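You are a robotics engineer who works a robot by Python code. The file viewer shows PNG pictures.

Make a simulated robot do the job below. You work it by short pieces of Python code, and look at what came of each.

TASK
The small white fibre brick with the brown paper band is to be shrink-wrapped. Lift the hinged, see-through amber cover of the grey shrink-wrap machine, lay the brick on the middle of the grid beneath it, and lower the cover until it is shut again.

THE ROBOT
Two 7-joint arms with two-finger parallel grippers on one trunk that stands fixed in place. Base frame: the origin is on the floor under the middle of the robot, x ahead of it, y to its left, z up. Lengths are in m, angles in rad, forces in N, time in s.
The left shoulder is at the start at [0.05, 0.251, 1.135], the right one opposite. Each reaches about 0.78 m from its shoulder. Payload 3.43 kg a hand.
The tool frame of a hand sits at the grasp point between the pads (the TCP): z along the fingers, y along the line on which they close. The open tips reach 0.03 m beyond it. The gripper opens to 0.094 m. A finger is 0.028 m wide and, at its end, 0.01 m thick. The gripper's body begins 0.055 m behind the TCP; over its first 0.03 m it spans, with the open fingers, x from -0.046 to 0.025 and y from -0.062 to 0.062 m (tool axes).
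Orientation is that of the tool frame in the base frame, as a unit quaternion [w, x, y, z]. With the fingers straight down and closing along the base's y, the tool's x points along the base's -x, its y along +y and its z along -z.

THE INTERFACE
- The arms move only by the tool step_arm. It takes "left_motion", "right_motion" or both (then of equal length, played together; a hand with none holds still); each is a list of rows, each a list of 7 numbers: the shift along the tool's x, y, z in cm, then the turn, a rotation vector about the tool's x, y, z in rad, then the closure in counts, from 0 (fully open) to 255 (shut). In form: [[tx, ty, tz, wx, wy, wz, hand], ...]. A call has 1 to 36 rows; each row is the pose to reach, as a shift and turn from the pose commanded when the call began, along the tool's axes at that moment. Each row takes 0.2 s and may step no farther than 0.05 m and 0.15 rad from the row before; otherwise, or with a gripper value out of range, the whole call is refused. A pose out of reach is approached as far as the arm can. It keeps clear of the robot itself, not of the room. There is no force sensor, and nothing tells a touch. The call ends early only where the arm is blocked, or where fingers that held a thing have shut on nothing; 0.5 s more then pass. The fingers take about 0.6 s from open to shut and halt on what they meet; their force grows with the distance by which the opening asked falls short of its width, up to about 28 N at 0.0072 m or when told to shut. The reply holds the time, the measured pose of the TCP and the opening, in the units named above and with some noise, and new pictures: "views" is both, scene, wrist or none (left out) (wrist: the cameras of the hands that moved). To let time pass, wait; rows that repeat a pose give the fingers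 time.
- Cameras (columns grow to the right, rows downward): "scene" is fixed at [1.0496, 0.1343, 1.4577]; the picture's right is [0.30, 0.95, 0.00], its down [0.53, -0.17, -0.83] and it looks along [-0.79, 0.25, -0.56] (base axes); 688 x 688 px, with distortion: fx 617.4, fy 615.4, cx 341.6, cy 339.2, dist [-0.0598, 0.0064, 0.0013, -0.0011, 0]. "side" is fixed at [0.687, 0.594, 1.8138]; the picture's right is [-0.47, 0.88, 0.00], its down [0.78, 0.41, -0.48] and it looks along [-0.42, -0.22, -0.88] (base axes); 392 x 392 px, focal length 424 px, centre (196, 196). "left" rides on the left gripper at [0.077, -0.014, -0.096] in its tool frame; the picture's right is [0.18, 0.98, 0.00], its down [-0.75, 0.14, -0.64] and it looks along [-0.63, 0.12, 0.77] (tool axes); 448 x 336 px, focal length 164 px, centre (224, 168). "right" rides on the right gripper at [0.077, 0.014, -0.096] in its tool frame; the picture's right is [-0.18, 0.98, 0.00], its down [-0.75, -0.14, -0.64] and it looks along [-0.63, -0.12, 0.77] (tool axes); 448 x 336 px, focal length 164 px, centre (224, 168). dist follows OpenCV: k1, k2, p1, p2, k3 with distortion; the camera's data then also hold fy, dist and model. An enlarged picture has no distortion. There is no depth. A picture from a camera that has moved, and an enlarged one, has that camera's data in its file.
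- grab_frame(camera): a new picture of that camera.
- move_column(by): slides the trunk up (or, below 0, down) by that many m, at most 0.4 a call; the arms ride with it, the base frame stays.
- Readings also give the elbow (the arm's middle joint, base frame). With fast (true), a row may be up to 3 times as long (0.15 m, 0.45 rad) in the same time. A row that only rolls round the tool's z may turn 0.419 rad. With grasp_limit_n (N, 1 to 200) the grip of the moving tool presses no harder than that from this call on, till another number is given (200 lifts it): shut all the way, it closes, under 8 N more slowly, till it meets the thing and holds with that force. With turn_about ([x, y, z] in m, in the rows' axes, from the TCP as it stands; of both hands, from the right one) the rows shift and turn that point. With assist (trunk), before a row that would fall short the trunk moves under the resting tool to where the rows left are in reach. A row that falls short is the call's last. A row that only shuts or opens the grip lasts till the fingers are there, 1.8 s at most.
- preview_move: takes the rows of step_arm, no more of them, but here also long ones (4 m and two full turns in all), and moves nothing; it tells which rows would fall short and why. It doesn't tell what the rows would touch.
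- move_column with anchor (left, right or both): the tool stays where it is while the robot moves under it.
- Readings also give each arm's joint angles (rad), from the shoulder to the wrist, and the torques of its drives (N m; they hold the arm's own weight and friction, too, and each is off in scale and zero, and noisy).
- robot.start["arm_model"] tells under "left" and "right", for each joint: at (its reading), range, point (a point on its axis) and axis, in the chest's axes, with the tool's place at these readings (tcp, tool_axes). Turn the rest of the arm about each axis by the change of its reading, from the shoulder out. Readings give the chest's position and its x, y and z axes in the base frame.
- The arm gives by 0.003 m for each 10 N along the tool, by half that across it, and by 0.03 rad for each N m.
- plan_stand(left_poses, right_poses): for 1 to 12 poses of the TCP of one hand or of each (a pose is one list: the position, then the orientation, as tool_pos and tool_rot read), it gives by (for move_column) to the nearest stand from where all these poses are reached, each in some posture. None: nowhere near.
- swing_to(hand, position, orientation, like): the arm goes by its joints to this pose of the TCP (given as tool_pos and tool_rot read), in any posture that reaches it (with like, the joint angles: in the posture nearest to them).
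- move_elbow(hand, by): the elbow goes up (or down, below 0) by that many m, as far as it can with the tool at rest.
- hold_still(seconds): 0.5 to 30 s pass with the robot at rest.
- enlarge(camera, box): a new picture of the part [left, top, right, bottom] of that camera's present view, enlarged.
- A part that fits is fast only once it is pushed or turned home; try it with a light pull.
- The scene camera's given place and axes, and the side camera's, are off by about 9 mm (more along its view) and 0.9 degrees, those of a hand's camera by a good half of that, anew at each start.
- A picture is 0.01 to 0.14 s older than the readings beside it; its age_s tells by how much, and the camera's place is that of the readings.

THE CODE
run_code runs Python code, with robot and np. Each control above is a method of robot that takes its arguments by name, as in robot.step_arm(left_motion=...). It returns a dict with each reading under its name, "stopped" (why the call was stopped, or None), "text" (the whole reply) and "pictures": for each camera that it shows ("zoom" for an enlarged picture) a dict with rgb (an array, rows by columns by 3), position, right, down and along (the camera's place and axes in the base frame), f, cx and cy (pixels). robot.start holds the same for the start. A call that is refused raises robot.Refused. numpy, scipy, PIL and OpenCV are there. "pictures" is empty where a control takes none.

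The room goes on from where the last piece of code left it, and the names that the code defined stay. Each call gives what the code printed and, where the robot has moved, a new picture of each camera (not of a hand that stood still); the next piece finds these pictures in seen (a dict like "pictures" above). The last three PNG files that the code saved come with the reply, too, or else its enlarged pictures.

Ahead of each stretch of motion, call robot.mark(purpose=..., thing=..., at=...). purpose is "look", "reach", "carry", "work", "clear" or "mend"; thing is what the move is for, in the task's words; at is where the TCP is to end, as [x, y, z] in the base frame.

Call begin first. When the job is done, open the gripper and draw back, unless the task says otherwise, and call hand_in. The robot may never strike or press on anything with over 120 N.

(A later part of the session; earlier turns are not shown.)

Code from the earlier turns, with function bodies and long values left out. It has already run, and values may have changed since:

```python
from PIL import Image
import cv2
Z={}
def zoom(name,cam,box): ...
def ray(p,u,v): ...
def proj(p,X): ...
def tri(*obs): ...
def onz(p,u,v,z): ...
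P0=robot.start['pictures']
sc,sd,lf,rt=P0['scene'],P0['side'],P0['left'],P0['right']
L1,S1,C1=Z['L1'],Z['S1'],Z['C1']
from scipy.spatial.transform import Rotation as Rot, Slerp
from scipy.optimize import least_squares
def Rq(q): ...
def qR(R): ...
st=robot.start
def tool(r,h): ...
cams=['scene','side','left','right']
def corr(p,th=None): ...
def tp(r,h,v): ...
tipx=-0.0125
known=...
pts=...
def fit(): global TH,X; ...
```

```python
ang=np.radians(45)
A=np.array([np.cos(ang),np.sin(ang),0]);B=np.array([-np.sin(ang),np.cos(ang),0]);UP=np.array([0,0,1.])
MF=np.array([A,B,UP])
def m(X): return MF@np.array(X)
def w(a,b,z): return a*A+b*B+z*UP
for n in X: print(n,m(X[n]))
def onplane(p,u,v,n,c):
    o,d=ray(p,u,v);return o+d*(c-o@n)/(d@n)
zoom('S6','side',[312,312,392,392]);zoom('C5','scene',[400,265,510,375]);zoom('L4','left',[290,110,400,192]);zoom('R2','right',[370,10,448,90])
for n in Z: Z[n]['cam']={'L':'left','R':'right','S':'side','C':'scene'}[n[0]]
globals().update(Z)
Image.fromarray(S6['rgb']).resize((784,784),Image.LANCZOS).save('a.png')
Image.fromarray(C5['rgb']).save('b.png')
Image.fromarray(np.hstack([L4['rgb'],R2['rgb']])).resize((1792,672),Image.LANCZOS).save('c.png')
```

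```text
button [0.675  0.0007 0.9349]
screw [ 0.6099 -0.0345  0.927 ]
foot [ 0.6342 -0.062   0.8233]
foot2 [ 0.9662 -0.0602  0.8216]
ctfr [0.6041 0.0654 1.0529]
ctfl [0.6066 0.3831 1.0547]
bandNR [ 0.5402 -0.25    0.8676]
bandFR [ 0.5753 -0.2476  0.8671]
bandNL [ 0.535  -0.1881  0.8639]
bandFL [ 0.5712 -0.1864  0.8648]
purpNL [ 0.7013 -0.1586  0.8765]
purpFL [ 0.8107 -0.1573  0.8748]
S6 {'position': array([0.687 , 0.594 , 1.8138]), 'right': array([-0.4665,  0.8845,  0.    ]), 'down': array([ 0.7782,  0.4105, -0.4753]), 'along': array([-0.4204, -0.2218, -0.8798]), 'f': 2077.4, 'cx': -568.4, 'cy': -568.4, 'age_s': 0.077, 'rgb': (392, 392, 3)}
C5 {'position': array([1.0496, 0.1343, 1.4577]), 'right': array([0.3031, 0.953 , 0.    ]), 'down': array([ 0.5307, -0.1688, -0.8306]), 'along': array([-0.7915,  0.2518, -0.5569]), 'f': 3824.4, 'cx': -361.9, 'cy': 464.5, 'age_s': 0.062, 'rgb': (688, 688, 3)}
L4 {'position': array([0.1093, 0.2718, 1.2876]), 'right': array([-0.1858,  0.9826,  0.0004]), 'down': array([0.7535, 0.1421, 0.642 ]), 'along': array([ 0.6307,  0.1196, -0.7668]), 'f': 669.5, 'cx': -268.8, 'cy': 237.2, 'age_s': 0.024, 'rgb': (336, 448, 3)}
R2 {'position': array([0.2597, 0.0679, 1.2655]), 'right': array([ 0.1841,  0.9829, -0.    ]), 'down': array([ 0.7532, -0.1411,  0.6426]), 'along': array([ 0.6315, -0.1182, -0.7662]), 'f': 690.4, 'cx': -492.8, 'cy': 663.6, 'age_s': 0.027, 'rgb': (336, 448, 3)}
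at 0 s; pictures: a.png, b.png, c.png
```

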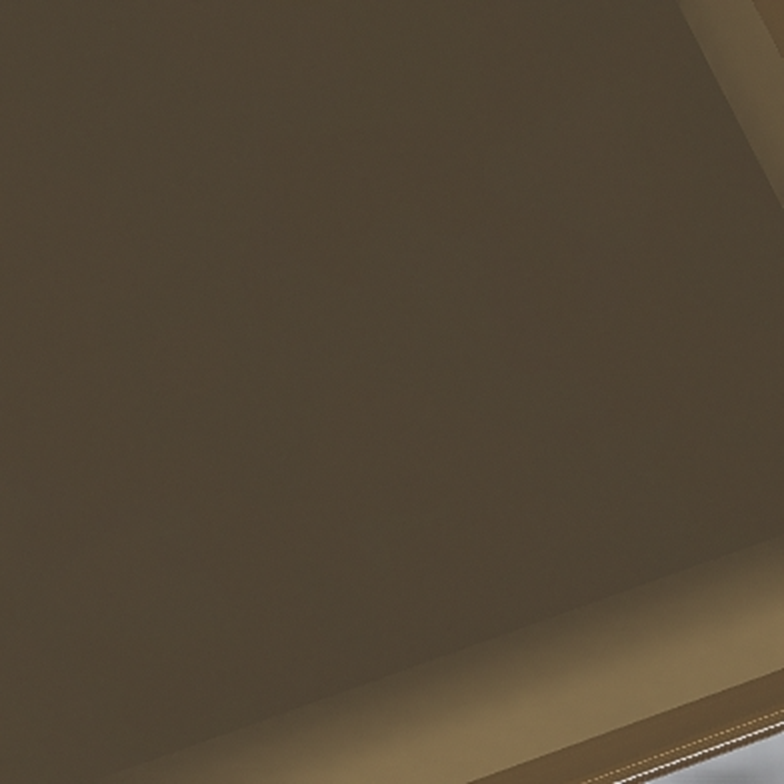

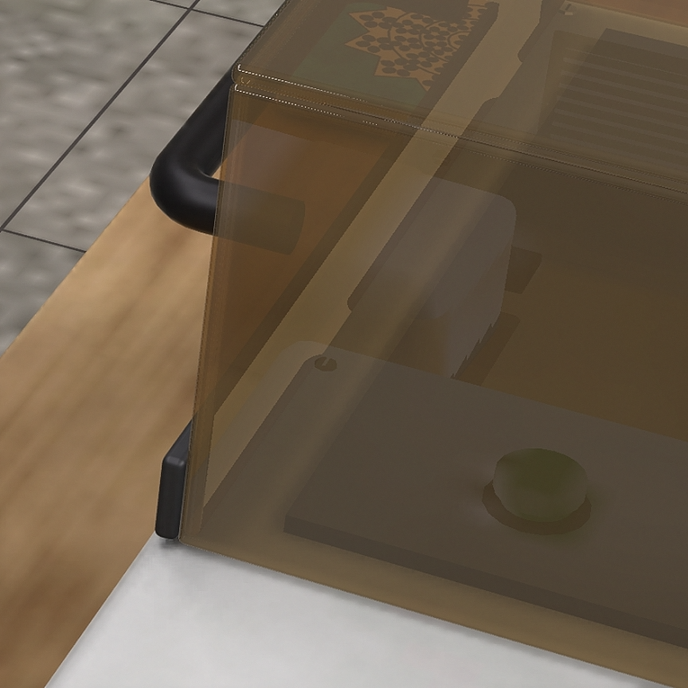

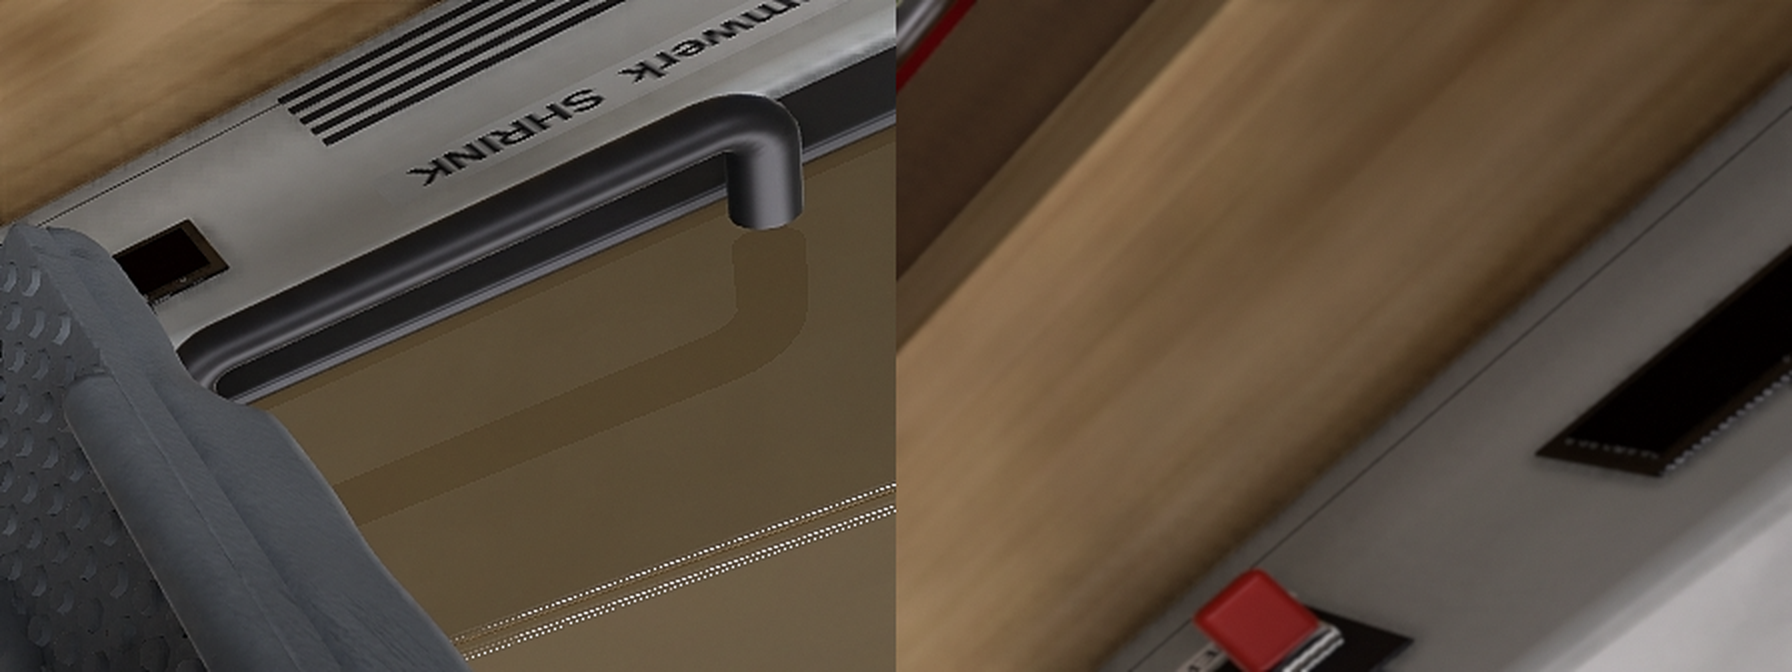

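```python
def T(*obs):
    X_,e=tri(*[(corr(p),u,v) for p,u,v in obs]);return m(X_),e
print('post L foot',T((L4,383,108),(S3,362,178)))
print('post R foot',T((C5,298,226),(S3,84,257)))
print('bend L',T((L4,376,62),(S3,314,119)))
print('bend R',T((L4,100,181),(S3,68,190),(C5,183,181)))
print('strip R top',T((C5,174,460),(L2,412,129)))
print('strip R bottom',T((C5,160,538),(L2,403,110)))
print('rear top edge',m(onz(corr(S6),392,364,1.054)),m(onz(corr(S6),320,392,1.054)))
print('rear bottom?',m(onz(corr(S6),392,334,.927)),m(onz(corr(S6),234,392,.927)))
print('well rear',m(onz(corr(S6),392,269,.927)),m(onz(corr(S6),48,392,.927)))
print('well left',m(onz(corr(S6),339,0,.927)),m(onz(corr(S6),392,104,.927)))
print('well FL',m(onz(corr(S1),302,122,.927)),m(onz(corr(S1),125,173,.927)))
print('well FR',m(onz(corr(C5),286,532,.927)),m(onz(corr(C5),286,515,.935)))
print('roll',m(onz(corr(C1),600,600,.927)),)
print('right wall',m(onz(corr(C1),555,510,.927)))
print('brick bottom',m(onz(corr(C2),209,478,.82)),m(onz(corr(C2),348,530,.82)), m(onplane(corr(C2),209,478,B,-.251)),m(onplane(corr(C2),348,530,B,-.249)))
for u,v in ((207,95),(72,295),(497,437),(606,228)): print(m(onz(corr(C2),u,v,.864)))
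for u,v in ((221,65),(84,113),(136,315),(280,268)): print(m(onz(corr(S2),u,v,.864)))
print('blue corner',T((C2,160,564),(sd,141/3,886/3)))
print('bolt', m(onz(corr(S2),73,339,.825)))
print('table edge',m(onz(corr(S2),0,108,.82)),m(onz(corr(C2),266,0,.82)),m(onz(corr(C2),0,330,.82)))
print('blue thing',m(onplane(corr(C1),560,40,B,.6)))
```

```text
post L foot (array([0.6008, 0.2934, 0.9681]), [0.7, 0.7])
post R foot (array([0.5988, 0.1535, 0.9656]), [0.3, 0.3])
bend L (array([0.5652, 0.2867, 0.9709]), [2.5, 2.5])
bend R (array([0.5658, 0.158 , 0.9677]), [0.2, 1.1, 1.0])
strip R top (array([0.6025, 0.0632, 0.9511]), [0.8, 0.8])
strip R bottom (array([0.6015, 0.062 , 0.9291]), [0.9, 0.9])
rear top edge [0.9507 0.2614 1.054 ] [0.9511 0.2341 1.054 ]
rear bottom? [0.9488 0.3216 0.927 ] [0.9488 0.2524 0.927 ]
well rear [0.9276 0.3337 0.927 ] [0.9272 0.1833 0.927 ]
well left [0.8265 0.3663 0.927 ] [0.871  0.3661 0.927 ]
well FL [0.6204 0.3658 0.927 ] [0.6178 0.1014 0.927 ]
well FR [0.626  0.0801 0.927 ] [0.6267 0.0756 0.935 ]
roll [ 0.9212 -0.0041  0.927 ]
right wall [0.8907 0.065  0.927 ]
brick bottom [ 0.5404 -0.2524  0.82  ] [ 0.5742 -0.2499  0.82  ] [ 0.5394 -0.251   0.8177] [ 0.5736 -0.249   0.8185]
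[ 0.5041 -0.191   0.864 ]
[ 0.5092 -0.2536  0.864 ]
[ 0.6076 -0.2439  0.864 ]
[ 0.6025 -0.1837  0.864 ]
[ 0.5045 -0.1905  0.864 ]
[ 0.5087 -0.253   0.864 ]
[ 0.6047 -0.2463  0.864 ]
[ 0.6031 -0.1837  0.864 ]
blue corner (array([ 0.5641, -0.3039,  0.8672]), [0.1, 0.1])
bolt [ 0.5946 -0.282   0.825 ]
table edge [ 0.4762 -0.2986  0.82  ] [ 0.476  -0.1223  0.82  ] [ 0.4766 -0.2401  0.82  ]
blue thing [0.8144 0.6    1.0251]
at 0 s; pictures: none, as the robot has not moved
```

```python
AM=robot.start['arm_model']['left']
def fk(q,chest=np.array([0,0,1.1356])):
    R=np.eye(3);t=np.zeros(3);P=[];AX=[]
    for i in range(7):
        p=np.array(AM['point'][i]);ax=np.array(AM['axis'][i]);ax/=np.linalg.norm(ax)
        P.append(R@p+t+chest);AX.append(R@ax)
        Ri=Rot.from_rotvec(ax*(q[i]-AM['at'][i])).as_matrix()
        t=R@(p-Ri@p)+t;R=R@Ri
    return R@np.array(AM['tcp'])+t+chest,R@np.array(AM['tool_axes']).T,np.array(P),np.array(AX)
def Rh(pitch,yaw=0):
    p=np.radians(pitch);z=A*np.cos(p)-UP*np.sin(p);x=B;y=np.cross(z,x)
    return np.array([x,y,z]).T@Rot.from_rotvec([0,-np.radians(yaw),0]).as_matrix()
cmd=tool(st,'left')
def rows(poses,c=None):
    p0,R0=cmd if c is None else c
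    return [[float(x) for x in list(R0.T@(p-p0)*100)+list(Rot.from_matrix(R0.T@R).as_rotvec())]+[float(g)] for p,R,g in poses]
H=np.array([.957,.932]);bar0=np.array([.562,.967])
def bar(th,b=.2235,H_=None,b0=None):
    H_=H if H_ is None else H_;b0=bar0 if b0 is None else b0
    t=np.radians(th);d=b0-H_
    return w(H_[0]+d[0]*np.cos(t)+d[1]*np.sin(t),b,H_[1]-d[0]*np.sin(t)+d[1]*np.cos(t))
for pitch,yaw in ((10,0),(20,0),(30,0),(45,0),(10,20),(20,20),(30,20)):
    R=Rh(pitch,yaw);g=bar(0)-R[:,2]*.007
    ps=[(g-R[:,2]*.055,R,120),(g,R,120)]
    for th in range(10,91,10):
        R=Rh(pitch+(30-pitch)*th/70,yaw);ps.append((bar(th)-R[:,2]*.007,R,255))
    r=robot.preview_move(left_motion=rows(ps));print(pitch,yaw,r['text'])
print(r.keys())
print(proj(corr(sd),rt['position']),proj(corr(sd),lf['position']),proj(corr(sc),lf['position']))
zoom('S7','side',[0,0,80,80])
```

```text
10 0 left hand would fall short: row 1, 2, 3, 4, 5, 6, 7, 8, 9, 10, 11 (row 1: joint 4 at its end (1 is at the shoulder); short by 0.239 m and 1.204 rad; no clear posture reaches the last pose from here; with assist the robot looks for a place from which the rows are in reach)
20 0 left hand would fall short: row 1, 2, 3, 4, 5, 6, 7, 8, 9, 10, 11 (row 1: joint 4 at its end (1 is at the shoulder); short by 0.226 m and 1.047 rad; no clear posture reaches the last pose from here; with assist the robot looks for a place from which the rows are in reach)
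30 0 left hand would fall short: row 1, 2, 3, 4, 5, 6, 7, 8, 9, 10, 11 (row 1: joint 4 at its end (1 is at the shoulder); short by 0.212 m and 0.908 rad; no clear posture reaches the last pose from here; with assist the robot looks for a place from which the rows are in reach)
45 0 left hand would fall short: row 1, 2, 3, 4, 5, 6, 7, 8, 9, 10, 11 (row 1: joint 4 at its end (1 is at the shoulder); short by 0.187 m and 0.681 rad; no clear posture reaches the last pose from here; with assist the robot looks for a place from which the rows are in reach)
10 20 left hand would fall short: row 1, 2, 3, 4, 5, 6, 7, 8, 9, 10, 11 (row 1: joint 4 at its end (1 is at the shoulder); short by 0.255 m and 1.361 rad; no clear posture reaches the last pose from here; with assist the robot looks for a place from which the rows are in reach)
20 20 left hand would fall short: row 1, 2, 3, 4, 5, 6, 7, 8, 9, 10, 11 (row 1: joint 4 at its end (1 is at the shoulder); short by 0.244 m and 1.187 rad; no clear posture reaches the last pose from here; with assist the robot looks for a place from which the rows are in reach)
30 20 left hand would fall short: row 1, 2, 3, 4, 5, 6, 7, 8, 9, 10, 11 (row 1: joint 4 at its end (1 is at the shoulder); short by 0.231 m and 1.047 rad; no clear posture reaches the last pose from here; with assist the robot looks for a place from which the rows are in reach)
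dict_keys(['stopped', 'text', 'left hand would fall short', 'pictures'])
[47.6666 37.6773] [184.7286  13.64  ] [240.5323  64.8001]
S7 {'position': array([0.687 , 0.594 , 1.8138]), 'right': array([-0.4665,  0.8845,  0.    ]), 'down': array([ 0.7782,  0.4105, -0.4753]), 'along': array([-0.4204, -0.2218, -0.8798]), 'f': 2077.4, 'cx': 960.4, 'cy': 960.4, 'age_s': 0.077, 'rgb': (392, 392, 3)}
at 0 s; pictures: scene, side, S7.png
```

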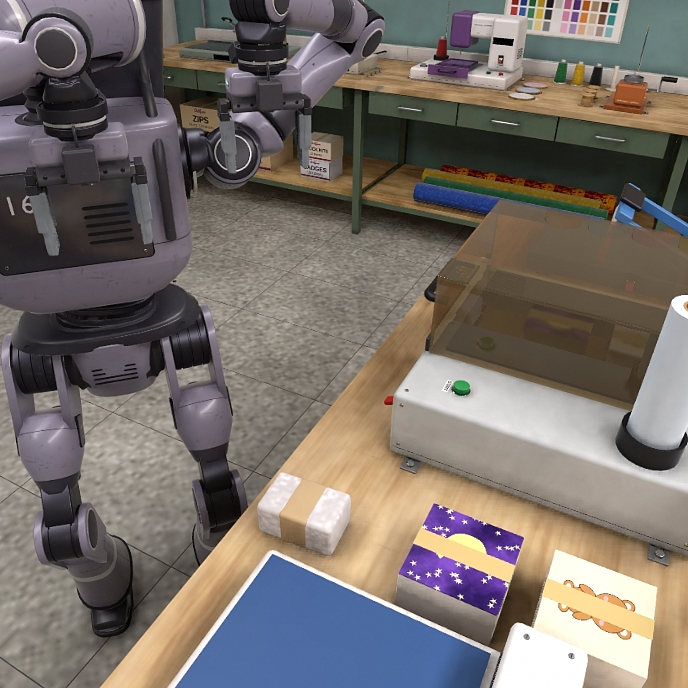

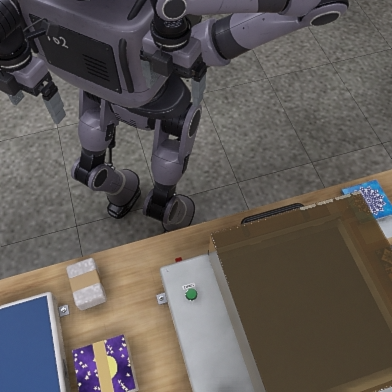

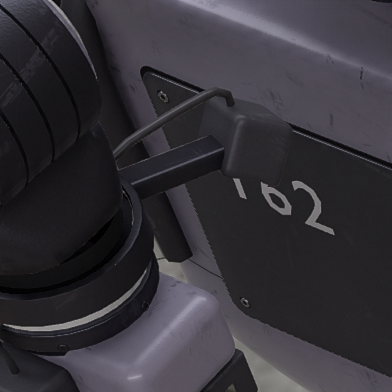

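```python
from scipy.interpolate import CubicSpline, PchipInterpolator
SH=np.array([.05,.2511,1.1356])
def slerp(R0,R1,s): return R0@Rot.from_rotvec(Rot.from_matrix(R0.T@R1).as_rotvec()*s).as_matrix()
def bez(P,s):
    P=[np.array(p,float) for p in P]
    while len(P)>1: P=[(1-s)*a+s*b for a,b in zip(P[:-1],P[1:])]
    return P[0]
def ease(s): return s*s*(3-2*s)
def approach(pitch,yaw,b=.2235,n=16,back=.045,sh=SH):
    R=Rh(pitch,yaw);g=bar(0,b)-R[:,2]*.007;pre=g-R[:,2]*back
    w0=cmd[0]-cmd[1][:,2]*.19-sh;w1=pre-R[:,2]*.19-sh
    out=[]
    for i in range(1,n+1):
        s=ease(i/n);Ri=slerp(cmd[1],R,s)
        d=w0/np.linalg.norm(w0)*(1-s)+w1/np.linalg.norm(w1)*s;d/=np.linalg.norm(d)
        out.append((sh+d*(np.linalg.norm(w0)*(1-s)+np.linalg.norm(w1)*s)+Ri[:,2]*.19,Ri,130*s))
    return out,g,R,np.linalg.norm(w1)
for pitch,yaw in ((10,0),(20,0),(30,0),(40,0),(10,20),(20,20),(30,20),(40,20),(20,30),(30,30)):
    ps,g,R,d=approach(pitch,yaw)
    ps.append((g,R,130))
    for th in range(10,91,10):
        R=Rh(pitch+(25-pitch)*th/70,yaw);ps.append((bar(th)-R[:,2]*.007,R,255))
    r=robot.preview_move(left_motion=rows(ps));print(pitch,yaw,round(d,3),r['text'])
for pitch,yaw in ((0,0),(15,0),(30,0),(20,20)):
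    R=Rh(pitch,yaw);g=bar(0)-R[:,2]*.007
    L=[list(g-R[:,2]*.045)+qR(R),list(g)+qR(R)]
    for th in (10,20,30,40,60,80):
        R=Rh(pitch+(25-pitch)*th/70,yaw);L.append(list(bar(th)-R[:,2]*.007)+qR(R))
    print(pitch,yaw,robot.plan_stand(left_poses=[[float(x) for x in l] for l in L])['text'])
```

```text
10 0 0.187 left hand would fall short: row 10, 11, 12, 13, 14, 15, 16, 17, 18, 19, 20, 21, 22, 23, 24, 25, 26 (row 10: joint 4 at its end (1 is at the shoulder); short by 0.021 m and 0.087 rad; no clear posture reaches the last pose from here; with assist the robot looks for a place from which the rows are in reach)
20 0 0.17 left hand would fall short: row 7, 8, 9, 10, 11, 12, 13, 14, 15, 16, 17, 18, 19, 20, 21, 22, 23, 24, 25, 26 (row 7: joint 7 at its end (1 is at the shoulder); short by 0.01 m and 0.017 rad; no clear posture reaches the last pose from here; with assist the robot looks for a place from which the rows are in reach)
30 0 0.168 left hand would fall short: row 8, 9, 10, 11, 12, 13, 14, 15, 16, 17, 18, 19, 20, 21, 22, 23, 24, 25, 26 (row 8: joint 6, 7 at its end (1 is at the shoulder); short by 0.044 m and 0.122 rad; no clear posture reaches the last pose from here; with assist the robot looks for a place from which the rows are in reach)
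40 0 0.183 left hand would fall short: row 8, 9, 10, 11, 12, 13, 14, 15, 16, 17, 18, 19, 20, 21, 22, 23, 24, 25, 26 (row 8: joint 6, 7 at its end (1 is at the shoulder); short by 0.027 m and 0.07 rad; no clear posture reaches the last pose from here; with assist the robot looks for a place from which the rows are in reach)
10 20 0.243 left hand would fall short: row 7, 8, 9, 10, 11, 12, 13, 14, 15, 16, 17, 18, 19, 20, 21, 22, 23, 24, 25, 26 (row 7: joint 6, 7 at its end (1 is at the shoulder); short by 0.063 m and 0.14 rad; no clear posture reaches the last pose from here; with assist the robot looks for a place from which the rows are in reach)
20 20 0.231 left hand would fall short: row 7, 8, 9, 10, 11, 12, 13, 14, 15, 16, 17, 18, 19, 20, 21, 22, 23, 24, 25, 26 (row 7: joint 6, 7 at its end (1 is at the shoulder); short by 0.049 m and 0.122 rad; no clear posture reaches the last pose from here; with assist the robot looks for a place from which the rows are in reach)
30 20 0.23 left hand would fall short: row 7, 8, 9, 10, 11, 12, 13, 14, 15, 16, 17, 18, 19, 20, 21, 22, 23, 24, 25, 26 (row 7: joint 6, 7 at its end (1 is at the shoulder); short by 0.033 m and 0.087 rad; no clear posture reaches the last pose from here; with assist the robot looks for a place from which the rows are in reach)
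40 20 0.241 left hand would fall short: row 7, 8, 9, 10, 11, 12, 13, 14, 15, 16, 17, 18, 19, 20, 21, 22, 23, 24, 25, 26 (row 7: joint 6, 7 at its end (1 is at the shoulder); short by 0.019 m and 0.052 rad; no clear posture reaches the last pose from here; with assist the robot looks for a place from which the rows are in reach)
20 30 0.271 left hand would fall short: row 7, 8, 9, 10, 11, 12, 13, 14, 15, 16, 17, 18, 19, 20, 21, 22, 23, 24, 25, 26 (row 7: joint 6, 7 at its end (1 is at the shoulder); short by 0.057 m and 0.14 rad; no clear posture reaches the last pose from here; with assist the robot looks for a place from which the rows are in reach)
30 30 0.27 left hand would fall short: row 7, 8, 9, 10, 11, 12, 13, 14, 15, 16, 17, 18, 19, 20, 21, 22, 23, 24, 25, 26 (row 7: joint 6, 7 at its end (1 is at the shoulder); short by 0.042 m and 0.122 rad; no clear posture reaches the last pose from here; with assist the robot looks for a place from which the rows are in reach)
0 0 by: None
15 0 by: None
30 0 by: None
20 20 by: None
at 0 s; pictures: scene, side
```

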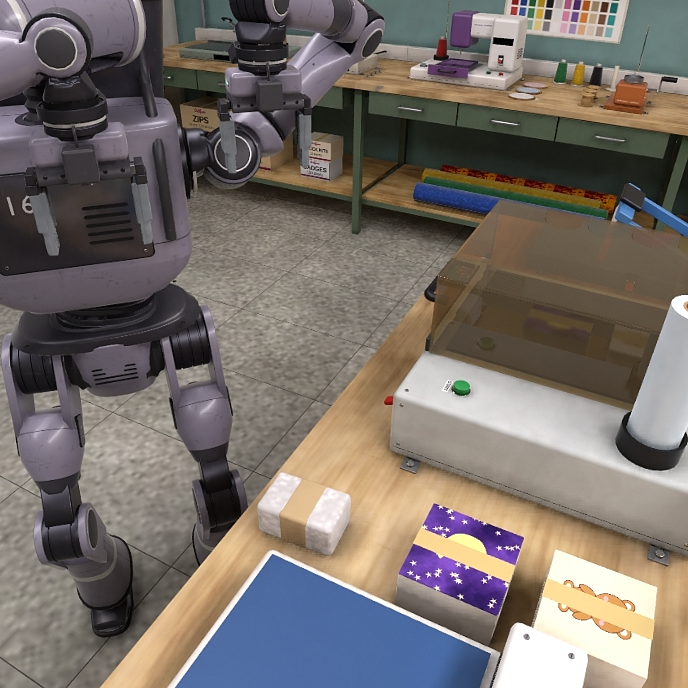

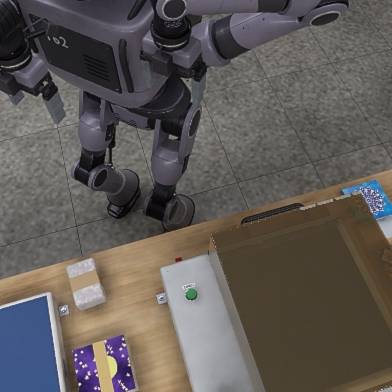

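```python
RNG=np.array(AM['range']);q0=np.array(st['left_joint angles'])
_P=np.array(AM['point']);_AX=np.array(AM['axis']);_AX/=np.linalg.norm(_AX,axis=1)[:,None];_AT=np.array(AM['at'])
_K=[np.array([[0,-a[2],a[1]],[a[2],0,-a[0]],[-a[1],a[0],0]]) for a in _AX];_K2=[k@k for k in _K];I3=np.eye(3)
_TC=np.array(AM['tcp']);_TR=Rot.from_matrix(np.array(AM['tool_axes']).T).as_matrix()
def fk(q,cz=1.1356):
    R=I3;t=np.array([0,0,cz]);P=[];AX=[]
    for i in range(7):
        P.append(R@_P[i]+t);AX.append(R@_AX[i]);d=q[i]-_AT[i]
        Ri=I3+np.sin(d)*_K[i]+(1-np.cos(d))*_K2[i]
        t=R@(_P[i]-Ri@_P[i])+t;R=R@Ri
    return R@_TC+t,R@_TR,np.array(P),np.array(AX)
def jac(q,cz=1.1356):
    p,R,P,AX=fk(q,cz);return p,R,P,np.vstack([np.cross(AX,p-P).T,AX.T])
def marg(q): return np.minimum(q-RNG[:,0],RNG[:,1]-q)
def ik(p,R,q,cz=1.1356,it=40,k=0.02):
    q=q.copy()
    for i in range(it):
        pc,Rc,P,J=jac(q,cz);e=np.r_[p-pc,Rot.from_matrix(R@Rc.T).as_rotvec()*.25];J=J.copy();J[3:]*=.25
        Ji=J.T@np.linalg.inv(J@J.T+1e-4*np.eye(6))
        g=np.exp(-(q-RNG[:,0])/.4)-np.exp(-(RNG[:,1]-q)/.4)
        dq=Ji@e+((np.eye(7)-Ji@J)@g*k if i<it-3 else 0)
        q=np.clip(q+dq*min(1,.4/max(1e-9,abs(dq).max())),RNG[:,0],RNG[:,1])
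    pc,Rc,P,J=jac(q,cz)
    return q,np.linalg.norm(np.r_[p-pc,Rot.from_matrix(R@Rc.T).as_rotvec()*.25]),P
FL=np.diag([-1.,-1,1])
rng=np.random.default_rng(0)
for cz in (1.1356,1.21):
  for flip in (0,1):
    for pitch,yaw in ((10,0),(30,0),(50,0),(20,20),(40,20),(20,35)):
        R=Rh(pitch,yaw)@(FL if flip else I3);g=bar(0)-R[:,2]*.05
        sols=[]
        for t in range(10):
            q,e,P=ik(g,R,rng.uniform(RNG[:,0],RNG[:,1]) if t else q0,cz,it=50,k=.3)
            if e<1e-3: sols.append((np.delete(marg(q),3).min(),q,m(P[3])))
        sols.sort(key=lambda s:-s[0])
        print(cz,flip,pitch,yaw,[(round(s[0],2),s[1].round(2),s[2].round(2)) for s in sols[:1]])
```

```text
1.1356 0 10 0 []
1.1356 0 30 0 []
1.1356 0 50 0 []
1.1356 0 20 20 [(np.float64(0.39), array([-0.51, -0.02,  1.44,  2.47, -1.9 ,  1.13,  1.24]), array([0.12, 0.25, 0.87]))]
1.1356 0 40 20 [(np.float64(0.53), array([ 2.44,  0.45,  1.67,  2.43,  1.92,  1.46, -0.84]), array([0.44, 0.13, 1.33]))]
1.1356 0 20 35 [(np.float64(0.51), array([-0.49,  0.1 ,  1.52,  2.24,  1.59, -1.29, -2.12]), array([0.15, 0.28, 0.88]))]
1.1356 1 10 0 []
1.1356 1 30 0 []
1.1356 1 50 0 []
1.1356 1 20 20 [(np.float64(0.38), array([-0.5 , -0.02,  1.44,  2.47, -1.9 ,  1.14, -1.91]), array([0.12, 0.25, 0.87]))]
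1.1356 1 40 20 [(np.float64(0.52), array([ 2.41,  0.44,  1.67,  2.43, -1.22, -1.49, -0.83]), array([0.44, 0.12, 1.33]))]
1.1356 1 20 35 [(np.float64(0.51), array([-0.53,  0.11,  1.5 ,  2.24, -1.54,  1.25, -2.12]), array([0.14, 0.28, 0.88]))]
1.21 0 10 0 [(np.float64(0.28), array([-0.87, -0.12,  0.73,  2.42, -0.3 , -0.33, -0.79]), array([0.04, 0.28, 1.01]))]
1.21 0 30 0 []
1.21 0 50 0 [(np.float64(0.49), array([ 2.38,  0.34,  2.07,  2.51, -0.66, -0.97,  2.17]), array([0.43, 0.08, 1.4 ]))]
1.21 0 20 20 [(np.float64(0.33), array([ 2.52,  1.07,  1.91,  2.32, -1.03, -1.68,  1.59]), array([0.46, 0.28, 1.31]))]
1.21 0 40 20 [(np.float64(0.55), array([ 2.42,  0.72,  1.88,  2.36,  2.07,  1.4 , -1.09]), array([0.46, 0.19, 1.36]))]
1.21 0 20 35 [(np.float64(0.54), array([ 0.13,  2.03, -1.79,  2.1 , -1.51, -1.36,  1.7 ]), array([0.39, 0.35, 1.32]))]
1.21 1 10 0 [(np.float64(0.24), array([ 0.31,  1.77, -1.75,  2.42, -0.78, -1.77, -2.13]), array([0.41, 0.36, 1.25]))]
1.21 1 30 0 []
1.21 1 50 0 [(np.float64(0.51), array([ 2.21,  0.25,  2.05,  2.51, -0.7 , -1.09, -0.8 ]), array([0.44, 0.04, 1.37]))]
1.21 1 20 20 [(np.float64(0.52), array([ 0.19,  2.05, -1.77,  2.32,  1.97,  1.34,  1.42]), array([0.39, 0.35, 1.33]))]
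1.21 1 40 20 [(np.float64(0.53), array([-0.58,  0.13,  1.31,  2.36,  1.1 , -1.31,  1.48]), array([0.14, 0.29, 0.96]))]
1.21 1 20 35 [(np.float64(0.53), array([ 0.21,  2.04, -1.84,  2.1 ,  1.62,  1.32,  1.7 ]), array([0.39, 0.36, 1.32]))]
at 0 s; pictures: none, as the robot has not moved
```

```python
def approach(pitch,yaw,flip,b=.2235,n=16,back=.045,sh=SH,bulge=0.0):
    R=Rh(pitch,yaw)@(FL if flip else I3);g=bar(0,b)-R[:,2]*.007;pre=g-R[:,2]*back
    w0=cmd[0]-cmd[1][:,2]*.19-sh;w1=pre-R[:,2]*.19-sh
    out=[]
    for i in range(1,n+1):
        s=ease(i/n);Ri=slerp(cmd[1],R,s)
        d=w0/np.linalg.norm(w0)*(1-s)+w1/np.linalg.norm(w1)*s;d/=np.linalg.norm(d)
        out.append((sh+d*(np.linalg.norm(w0)*(1-s)+np.linalg.norm(w1)*s+bulge*np.sin(np.pi*s))+Ri[:,2]*.19,Ri,130*s))
    return out,g,R,np.linalg.norm(w1)
for flip in (1,0):
  for pitch,yaw in ((55,0),(55,10),(50,10),(45,10),(35,10),(50,20),(40,20),(30,20),(20,20)):
    ps,g,R,d=approach(pitch,yaw,flip,b=.235)
    ps.append((g,R,130))
    for th in range(10,81,10):
        R=Rh(pitch+(10-pitch)*th/80,yaw)@(FL if flip else I3);ps.append((bar(th,.235)-R[:,2]*.007,R,255))
    r=robot.preview_move(left_motion=rows(ps));print(flip,pitch,yaw,round(d,3),r['text'][:260])
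```

```text
1 55 0 0.232 every row is in reach
1 55 10 0.253 every row is in reach
1 50 10 0.238 every row is in reach
1 45 10 0.225 left hand would fall short: row 14, 15, 16 (row 14: joint 2, 4 at its end (1 is at the shoulder); short by 0.013 m and 0.105 rad; another posture of the arm reaches the last pose; with assist the robot looks for a place from which the rows are in reach)
1 35 10 0.207 left hand would fall short: row 12, 13, 14, 15, 16, 17, 18 (row 12: joint 2, 4 at its end (1 is at the shoulder); short by 0.019 m and 0.157 rad; another posture of the arm reaches the last pose; with assist the robot looks for a place from which the rows are 
1 50 20 0.268 left hand would fall short: row 14, 15, 16, 25 (row 14: joint 2 at its end (1 is at the shoulder); short by 0.008 m and 0.052 rad; the last pose is in reach with the trunk moved by 0.05 m; with assist the robot looks for a place from which the rows are in reac
1 40 20 0.249 left hand would fall short: row 12, 13, 14, 15, 16, 17, 18, 25 (row 12: joint 2 at its end (1 is at the shoulder); short by 0.012 m and 0.087 rad; the last pose is in reach with the trunk moved by 0.05 m; with assist the robot looks for a place from which the 
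1 30 20 0.239 left hand would fall short: row 11, 12, 13, 14, 15, 16, 17, 18, 19, 25 (row 11: joint 2 at its end (1 is at the shoulder); short by 0.02 m and 0.14 rad; the last pose is in reach with the trunk moved by 0.05 m; with assist the robot looks for a place from whic
1 20 20 0.24 left hand would fall short: row 10, 11, 12, 13, 14, 15, 16, 17, 18, 19, 25 (row 10: joint 2 at its end (1 is at the shoulder); short by 0.016 m and 0.087 rad; the last pose is in reach with the trunk moved by 0.05 m; with assist the robot looks for a place fro
0 55 0 0.232 left hand would fall short: row 8, 9, 10, 11, 12, 13, 14, 15, 16, 17, 18, 19, 20, 21, 22, 23, 24, 25 (row 8: joint 6, 7 at its end (1 is at the shoulder); short by 0.017 m and 0.035 rad; another posture of the arm reaches the last pose; with assist the robot l
0 55 10 0.253 left hand would fall short: row 8, 9, 10, 11, 12, 13, 14, 15, 16, 17, 18, 19, 20, 21, 22, 23, 24, 25 (row 8: joint 6, 7 at its end (1 is at the shoulder); short by 0.033 m and 0.087 rad; another posture of the arm reaches the last pose; with assist the robot l
0 50 10 0.238 left hand would fall short: row 8, 9, 10, 11, 12, 13, 14, 15, 16, 17, 18, 19, 20, 21, 22, 23, 24, 25 (row 8: joint 6, 7 at its end (1 is at the shoulder); short by 0.038 m and 0.105 rad; another posture of the arm reaches the last pose; with assist the robot l
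0 45 10 0.225 left hand would fall short: row 7, 8, 9, 10, 11, 12, 13, 14, 15, 16, 17, 18, 19, 20, 21, 22, 23, 24, 25 (row 7: joint 6, 7 at its end (1 is at the shoulder); short by 0.005 m and 0.017 rad; another posture of the arm reaches the last pose; with assist the robo
0 35 10 0.207 left hand would fall short: row 7, 8, 9, 10, 11, 12, 13, 14, 15, 16, 17, 18, 19, 20, 21, 22, 23, 24, 25 (row 7: joint 6, 7 at its end (1 is at the shoulder); short by 0.019 m and 0.052 rad; another posture of the arm reaches the last pose; with assist the robo
0 50 20 0.268 left hand would fall short: row 7, 8, 9, 10, 11, 12, 13, 14, 15, 16, 17, 18, 19, 20, 21, 22, 23, 24, 25 (row 7: joint 6, 7 at its end (1 is at the shoulder); short by 0.01 m and 0.017 rad; the last pose is in reach with the trunk moved by 0.05 m; with assist t
0 40 20 0.249 left hand would fall short: row 7, 8, 9, 10, 11, 12, 13, 14, 15, 16, 17, 18, 19, 20, 21, 22, 23, 24, 25 (row 7: joint 6, 7 at its end (1 is at the shoulder); short by 0.023 m and 0.052 rad; the last pose is in reach with the trunk moved by 0.05 m; with assist 
0 30 20 0.239 left hand would fall short: row 7, 8, 9, 10, 11, 12, 13, 14, 15, 16, 17, 18, 19, 20, 21, 22, 23, 24, 25 (row 7: joint 6, 7 at its end (1 is at the shoulder); short by 0.038 m and 0.105 rad; the last pose is in reach with the trunk moved by 0.05 m; with assist 
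0 20 20 0.24 left hand would fall short: row 7, 8, 9, 10, 11, 12, 13, 14, 15, 16, 17, 18, 19, 20, 21, 22, 23, 24, 25 (row 7: joint 6, 7 at its end (1 is at the shoulder); short by 0.052 m and 0.122 rad; the last pose is in reach with the trunk moved by 0.05 m; with assist
at 0 s; pictures: scene, side
```

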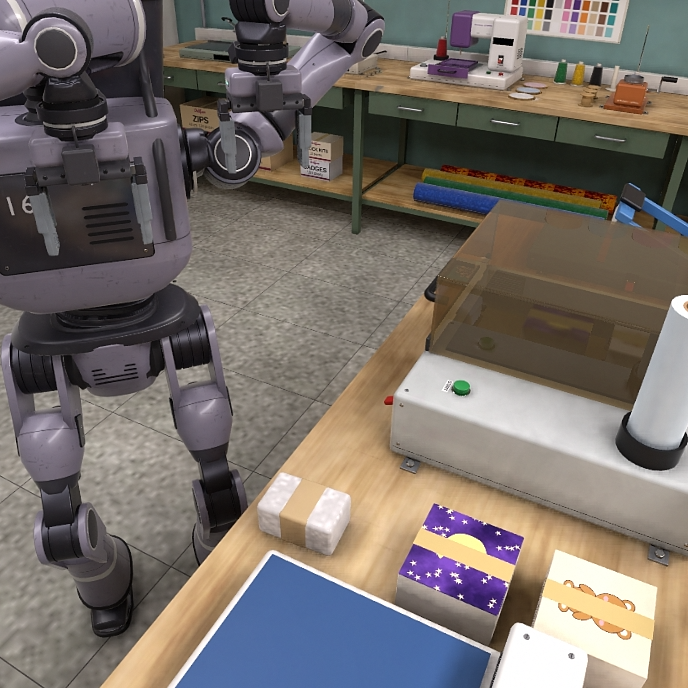

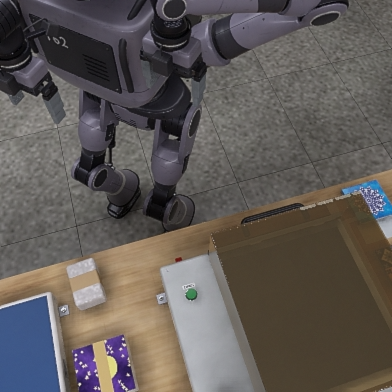

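```python
BB=.228
def RH(p): return Rh(p,0)@FL
ps,g,R,d=approach(55,0,1,b=BB,n=26,back=.042)
ps=[(p,R_,gg/130*168) for p,R_,gg in ps]
def check(ps):
    pp,RR=cmd;ds=[];da=[]
    for p,R,_ in ps:
        ds.append(np.linalg.norm(p-pp));da.append(Rot.from_matrix(RR.T@R).magnitude());pp,RR=p,R
    return len(ps),round(max(ds),4),round(max(da),4)
def resample(f,vmax=.035,wmax=.125,ramp=3,N=400):
    # f(s)->(p,R,g); even pace with eased ends
    S=np.linspace(0,1,N);Q=[f(s) for s in S]
    c=np.r_[0,np.cumsum([max(np.linalg.norm(b[0]-a[0])/vmax,Rot.from_matrix(a[1].T@b[1]).magnitude()/wmax,1e-9) for a,b in zip(Q[:-1],Q[1:])])]
    n=1
    while True:
        v=np.array([min(1,(i+.6)/ramp,(n-1-i+.6)/ramp) for i in range(n)])
        if v.sum()>=c[-1]: break
        n+=1
    return [f(np.interp(x,c,S)) for x in np.cumsum(v)/v.sum()*c[-1]]
pre=g-R[:,2]*.042;c0=cmd
def f(s):
    w0=c0[0]-c0[1][:,2]*.19-SH;w1=pre-R[:,2]*.19-SH;Ri=slerp(c0[1],R,s)
    d=w0/np.linalg.norm(w0)*(1-s)+w1/np.linalg.norm(w1)*s;d/=np.linalg.norm(d)
    return SH+d*(np.linalg.norm(w0)*(1-s)+np.linalg.norm(w1)*s)+Ri[:,2]*.19,Ri,168*s
ps=resample(f,wmax=.14)
print(check(ps));print(np.array([m(p+R_[:,2]*.03) for p,R_,_ in ps])[::2])
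pv=robot.preview_move(left_motion=rows(ps+[(g,R,168)]));print(pv['text'])
LOG=[]
def go(ps,**k):
    global cmd,last
    r=robot.step_arm(left_motion=rows(ps),**k);last=r;LOG.append(r)
    p,R=tool(r,'left');print(r['text'])
    print('at',m(p),'err',m(p-ps[-1][0]),Rot.from_matrix(ps[-1][1].T@R).as_rotvec(),'stopped',r['stopped'])
    cmd=(ps[-1][0],ps[-1][1]) if not r['stopped'] else (p,R)
    return r
if 'every row' in pv['text']:
    robot.mark(purpose='reach',thing='handle of the amber cover',at=[float(x) for x in g])
    go(ps)
```

```text
(20, np.float64(0.0221), 0.1391)
[[0.3384 0.0708 1.1589]
 [0.3607 0.0716 1.1493]
 [0.3959 0.0772 1.1334]
 [0.4329 0.0886 1.1145]
 [0.4685 0.1057 1.0926]
 [0.4996 0.1274 1.0684]
 [0.5241 0.1523 1.0436]
 [0.5408 0.179  1.0197]
 [0.5496 0.2064 0.998 ]
 [0.5512 0.2253 0.9844]]
every row is in reach
clock: 4.4
left_tool_pos: [0.2151, 0.5372, 1.0061]
left_tool_rot: [-0.278, 0.881, -0.366, 0.113]
left_finger_gap: 0.0319
left_joint angles: [1.115, 2.443, -1.271, 2.48, -1.916, 0.946, -0.476]
left_joint torques: [-1.76, 3.37, 4.63, -1.0, -0.4, -0.2, 0.0]
left_elbow: [-0.1401, 0.4552, 1.2386]
right_tool_pos: [0.3354, 0.0554, 1.168]
right_tool_rot: [0.0, -0.001, 1.0, 0.001]
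right_finger_gap: 0.0938
right_joint angles: [2.053, -0.037, -1.351, 1.391, -1.117, 1.829, -1.6]
right_joint torques: [11.07, 2.12, 5.18, -2.23, 0.13, 0.0, -0.07]
right_elbow: [0.3106, -0.2204, 1.276]
left joints allow a turn about the tool's z of: [2.618, -3.665]
trunk travel left (down, up): [-0.351, 0.081]
chest position: [0.0003, -0.0002, 1.1354]
chest axes: [[1.0, 0.0, 0.0], [0.0, 1.0, 0.0], [0.0, 0.0, 1.0]]
at [0.532  0.2278 1.0061] err [-0.0019 -0.0002 -0.001 ] [-0.0014 -0.0032  0.0031] stopped None
at 4 s; pictures: scene, left, side
```

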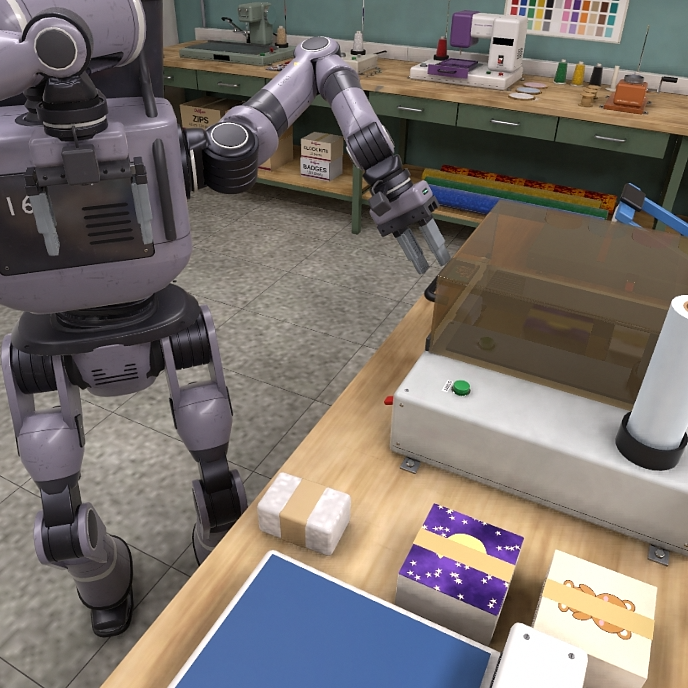

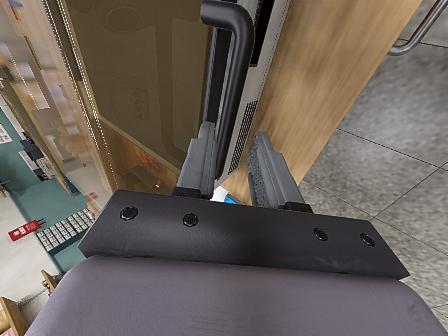

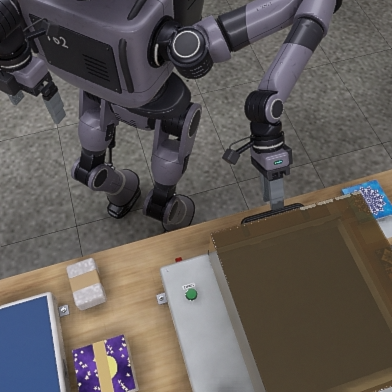

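```python
def zoom(name,cam,box):
    p=robot.enlarge(camera=cam,box=box)['pictures']['zoom'];p['cam']=cam;Z[name]=p;globals()[name]=p;return p
def over(p,lines,fn,k=2):
    im=np.array(Image.fromarray(p['rgb']).resize((p['rgb'].shape[1]*k,p['rgb'].shape[0]*k),Image.LANCZOS));q=corr(p)
    for L,c in lines:
        U=[tuple(int(round(x*k)) for x in proj(q,P_)) for P_ in L]
        for a,b in zip(U[:-1],U[1:]): cv2.line(im,a,b,c,1,cv2.LINE_AA)
        if len(U)==1: cv2.circle(im,U[0],4,c,1)
    Image.fromarray(im).save(fn)
def fingers(r):
    h=r['left_finger_gap']/2
    return [([tp(r,'left',[x,s*h,z]) for x,z in ((.014,0),(.014,.03),(-.014,.03),(-.014,0))],(0,255,0)) for s in (1,-1)]
hl=[([w(.603,.1535,.967),w(.562,.1535,.967),w(.562,.2935,.967),w(.603,.2935,.967)],(255,0,0))]
zoom('L5','left',[100,0,350,188]);zoom('C6','scene',[375,215,490,330]);zoom('S8','side',[235,170,310,245])
over(L5,hl+fingers(last),'a.png',3);over(C6,hl+fingers(last),'b.png',1);over(S8,hl+fingers(last),'c.png')
```

```text
at 4 s; pictures: a.png, b.png, c.png
```

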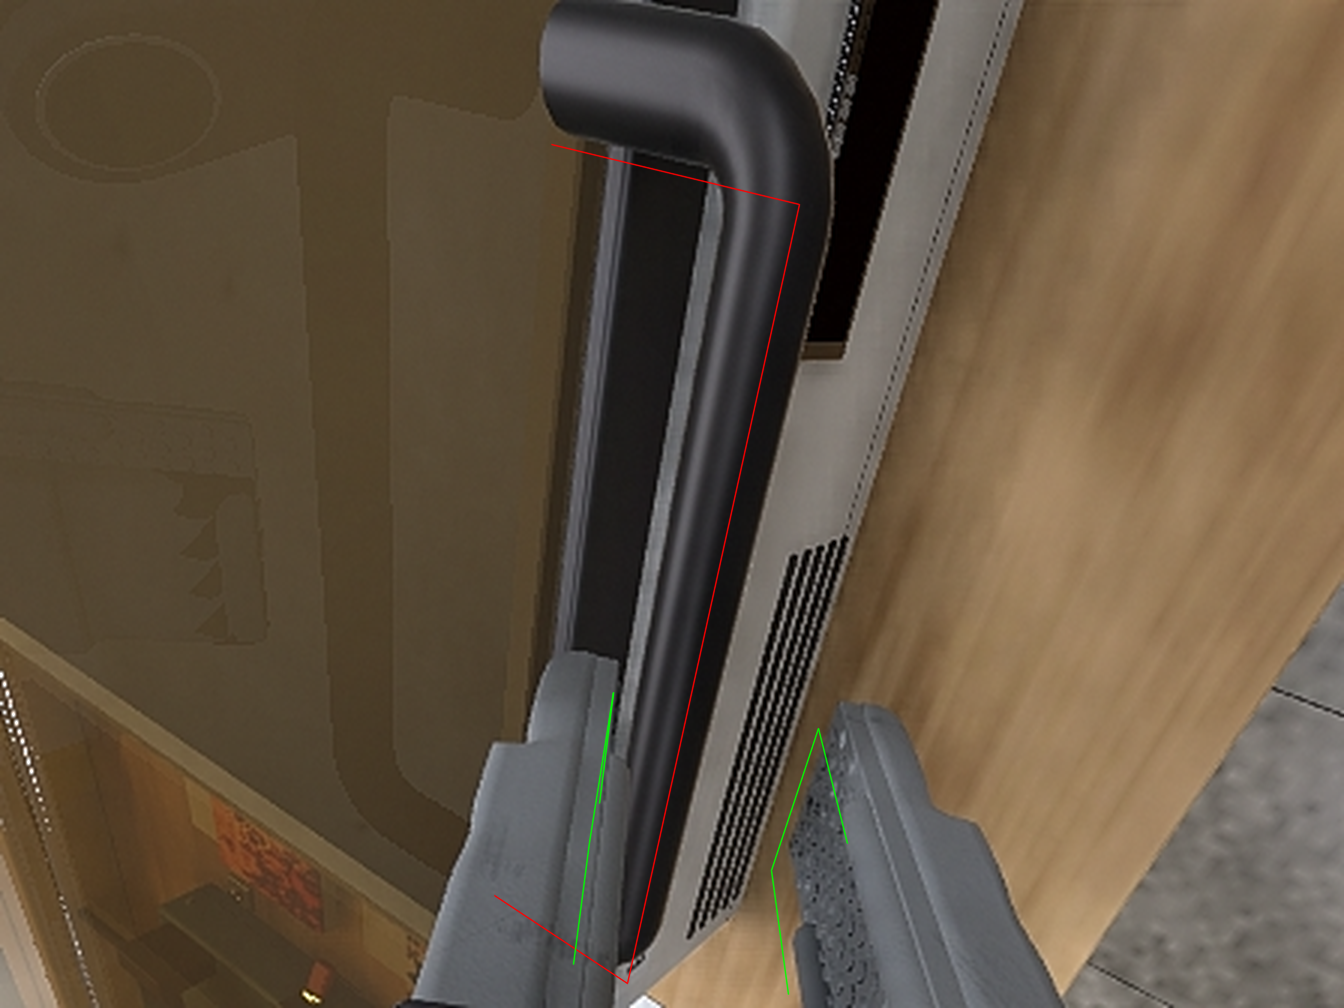

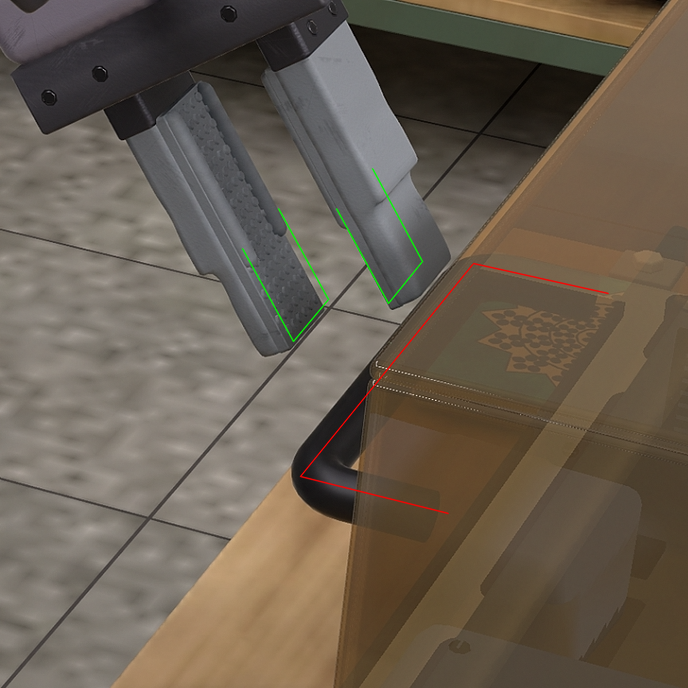

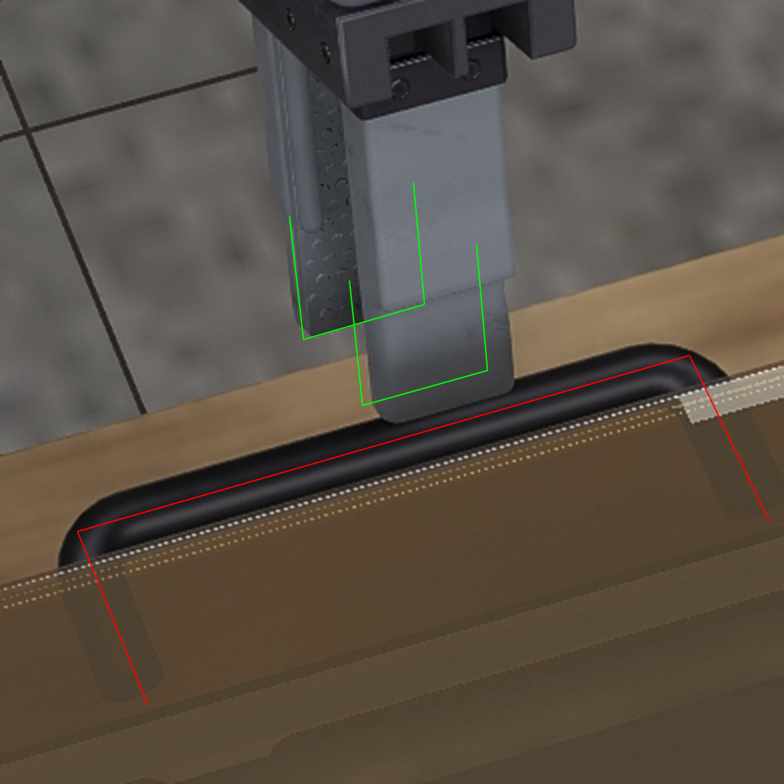

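```python
r1=last;h=r1['left_finger_gap']/2
known+=[(L5,617/3,660/3,tp(r1,'left',[.0125,-h,.03])),(L5,838/3,702/3,tp(r1,'left',[.0125,h,.03])),(L5,790/3,845/3,tp(r1,'left',[-.0125,h,.03])),
(C6,292,347,tp(r1,'left',[.0125,h,.03])),(C6,329,303,tp(r1,'left',[-.0125,h,.03])),(C6,391,305,tp(r1,'left',[.0125,-h,.03])),(S8,152.5,168.5,tp(r1,'left',[.0125,h,.03]))]
pts['postR']=[(L5,560/3,62/3),(S8,67.5,344),(C6,433,516)]
pts['postL']=[(L4,383,108),(S3,362,178)]
fit()
print()
for n in X: print(n,m(X[n]))
sil=[(L5,720/3,250/3),(L5,805/3,340/3),(L5,640/3,690/3),(L5,690/3,800/3),(L5,658/3,930/3),(C6,310,442),(C6,360,384),(C6,355,445),(S8,75,241),(S8,300,178),(L4,150,141),(L4,300,72),(L4,150,168),(L4,300,104)]
def res(x):
    out=[]
    for p,u,v in sil:
        o,d=ray(corr(p),u,v);ax=B+x[3]*A;n=np.cross(d,ax);n/=np.linalg.norm(n)
        out.append(abs((w(x[0],BB,x[1])-o)@n)-x[2])
    return np.array(out)*1000
s=least_squares(res,[.563,.967,.008,0]);print(s.x,s.fun)
bp=w(s.x[0],BB,s.x[1]);p_,R_=tool(r1,'left');print(R_.T@(bp-p_))
```

```text
[[-0.0116  0.001   0.0022 -0.0105  0.0043 -0.0069]
 [-0.0001 -0.0018  0.0027 -0.0046  0.0055  0.0019]
 [-0.0063  0.0022  0.0068  0.0054 -0.0035 -0.004 ]
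 [ 0.0048  0.0002 -0.0071  0.0013  0.0072 -0.0006]] 30.42126190136285
button [0.4782 0.477  0.9379] [0.4, 0.2, 0.6, 0.5]
screw [0.4571 0.4064 0.9299] [0.6, 0.5, 0.4, 0.2]
foot [0.4937 0.4043 0.8267] [0.3, 0.4, 0.3]
foot2 [0.7262 0.6389 0.8259] [0.7, 0.7]
ctfr [0.3822 0.4727 1.0549] [0.7, 0.7]
ctfl [0.1612 0.698  1.0576] [1.7, 1.7]
bandNR [0.5598 0.2057 0.8706] [0.2, 0.3, 0.3]
bandFR [0.5828 0.2321 0.8701] [0.8, 0.9, 0.7]
bandNL [0.5126 0.2457 0.867 ] [0.2, 0.7, 0.9]
bandFL [0.5369 0.2723 0.8679] [0.2, 0.3, 0.3]
purpNL [0.6088 0.3834 0.8796] [0.9, 0.7, 0.1, 0.5]
purpFL [0.6851 0.4612 0.8783] [0.5, 0.7, 1.1]
postR [0.3189 0.5304 0.97  ] [0.6, 0.8, 0.7]
postL [0.2204 0.6311 0.9709] [0.8, 0.8]
[3.4528 2.002 ] [-4.9019  2.1196] [3.2845 2.7237] [-4.4555  1.6065] [ 1.3044 -0.4669] [-0.7763 -5.0751] [2.4682 2.0099] [-1.0883 -1.8873] [1.3378 4.0924] [-3.706   2.3818] [-2.3436 -1.7464] [ 1.6848 -3.7095] [-3.4398  3.0873] [-2.075   0.7677] [ 4.9948 -1.5513] 
button [ 0.6754 -0.0009  0.9379]
screw [ 0.6106 -0.0359  0.9299]
foot [ 0.635  -0.0633  0.8267]
foot2 [ 0.9653 -0.0617  0.8259]
ctfr [0.6045 0.064  1.0549]
ctfl [0.6076 0.3796 1.0576]
bandNR [ 0.5413 -0.2504  0.8706]
bandFR [ 0.5762 -0.248   0.8701]
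bandNL [ 0.5362 -0.1887  0.867 ]
bandFL [ 0.5722 -0.1871  0.8679]
purpNL [ 0.7016 -0.1594  0.8796]
purpFL [ 0.8106 -0.1583  0.8783]
postR [0.6005 0.1496 0.97  ]
postL [0.6021 0.2904 0.9709]
[0.5646 0.9696 0.0064 0.004 ] [-0.3881  1.0866 -0.5694  0.8504  0.8486 -1.2654 -1.712  -1.6889  0.2892
 -0.0574 -0.3401 -0.027   0.966   2.0074]
[-0.0001 -0.0059  0.0486]
at 4 s; pictures: none, as the robot has not moved
```

```python
zoom('L6','left',[0,0,200,150]);zoom('R3','right',[370,150,448,240])
hg=[([w(.957,b,.935) for b in np.linspace(.064,.38,10)],(255,0,0)),([w(.951,b,1.056) for b in np.linspace(.064,.38,10)],(0,255,0))]
over(L6,hg,'a.png');over(R3,hg,'b.png');over(L1,hg,'c.png',3)
print(m(onz(corr(R1),437,284,.93)))
```

```text
[ 0.9943 -0.051   0.93  ]
at 4 s; pictures: a.png, b.png, c.png
```

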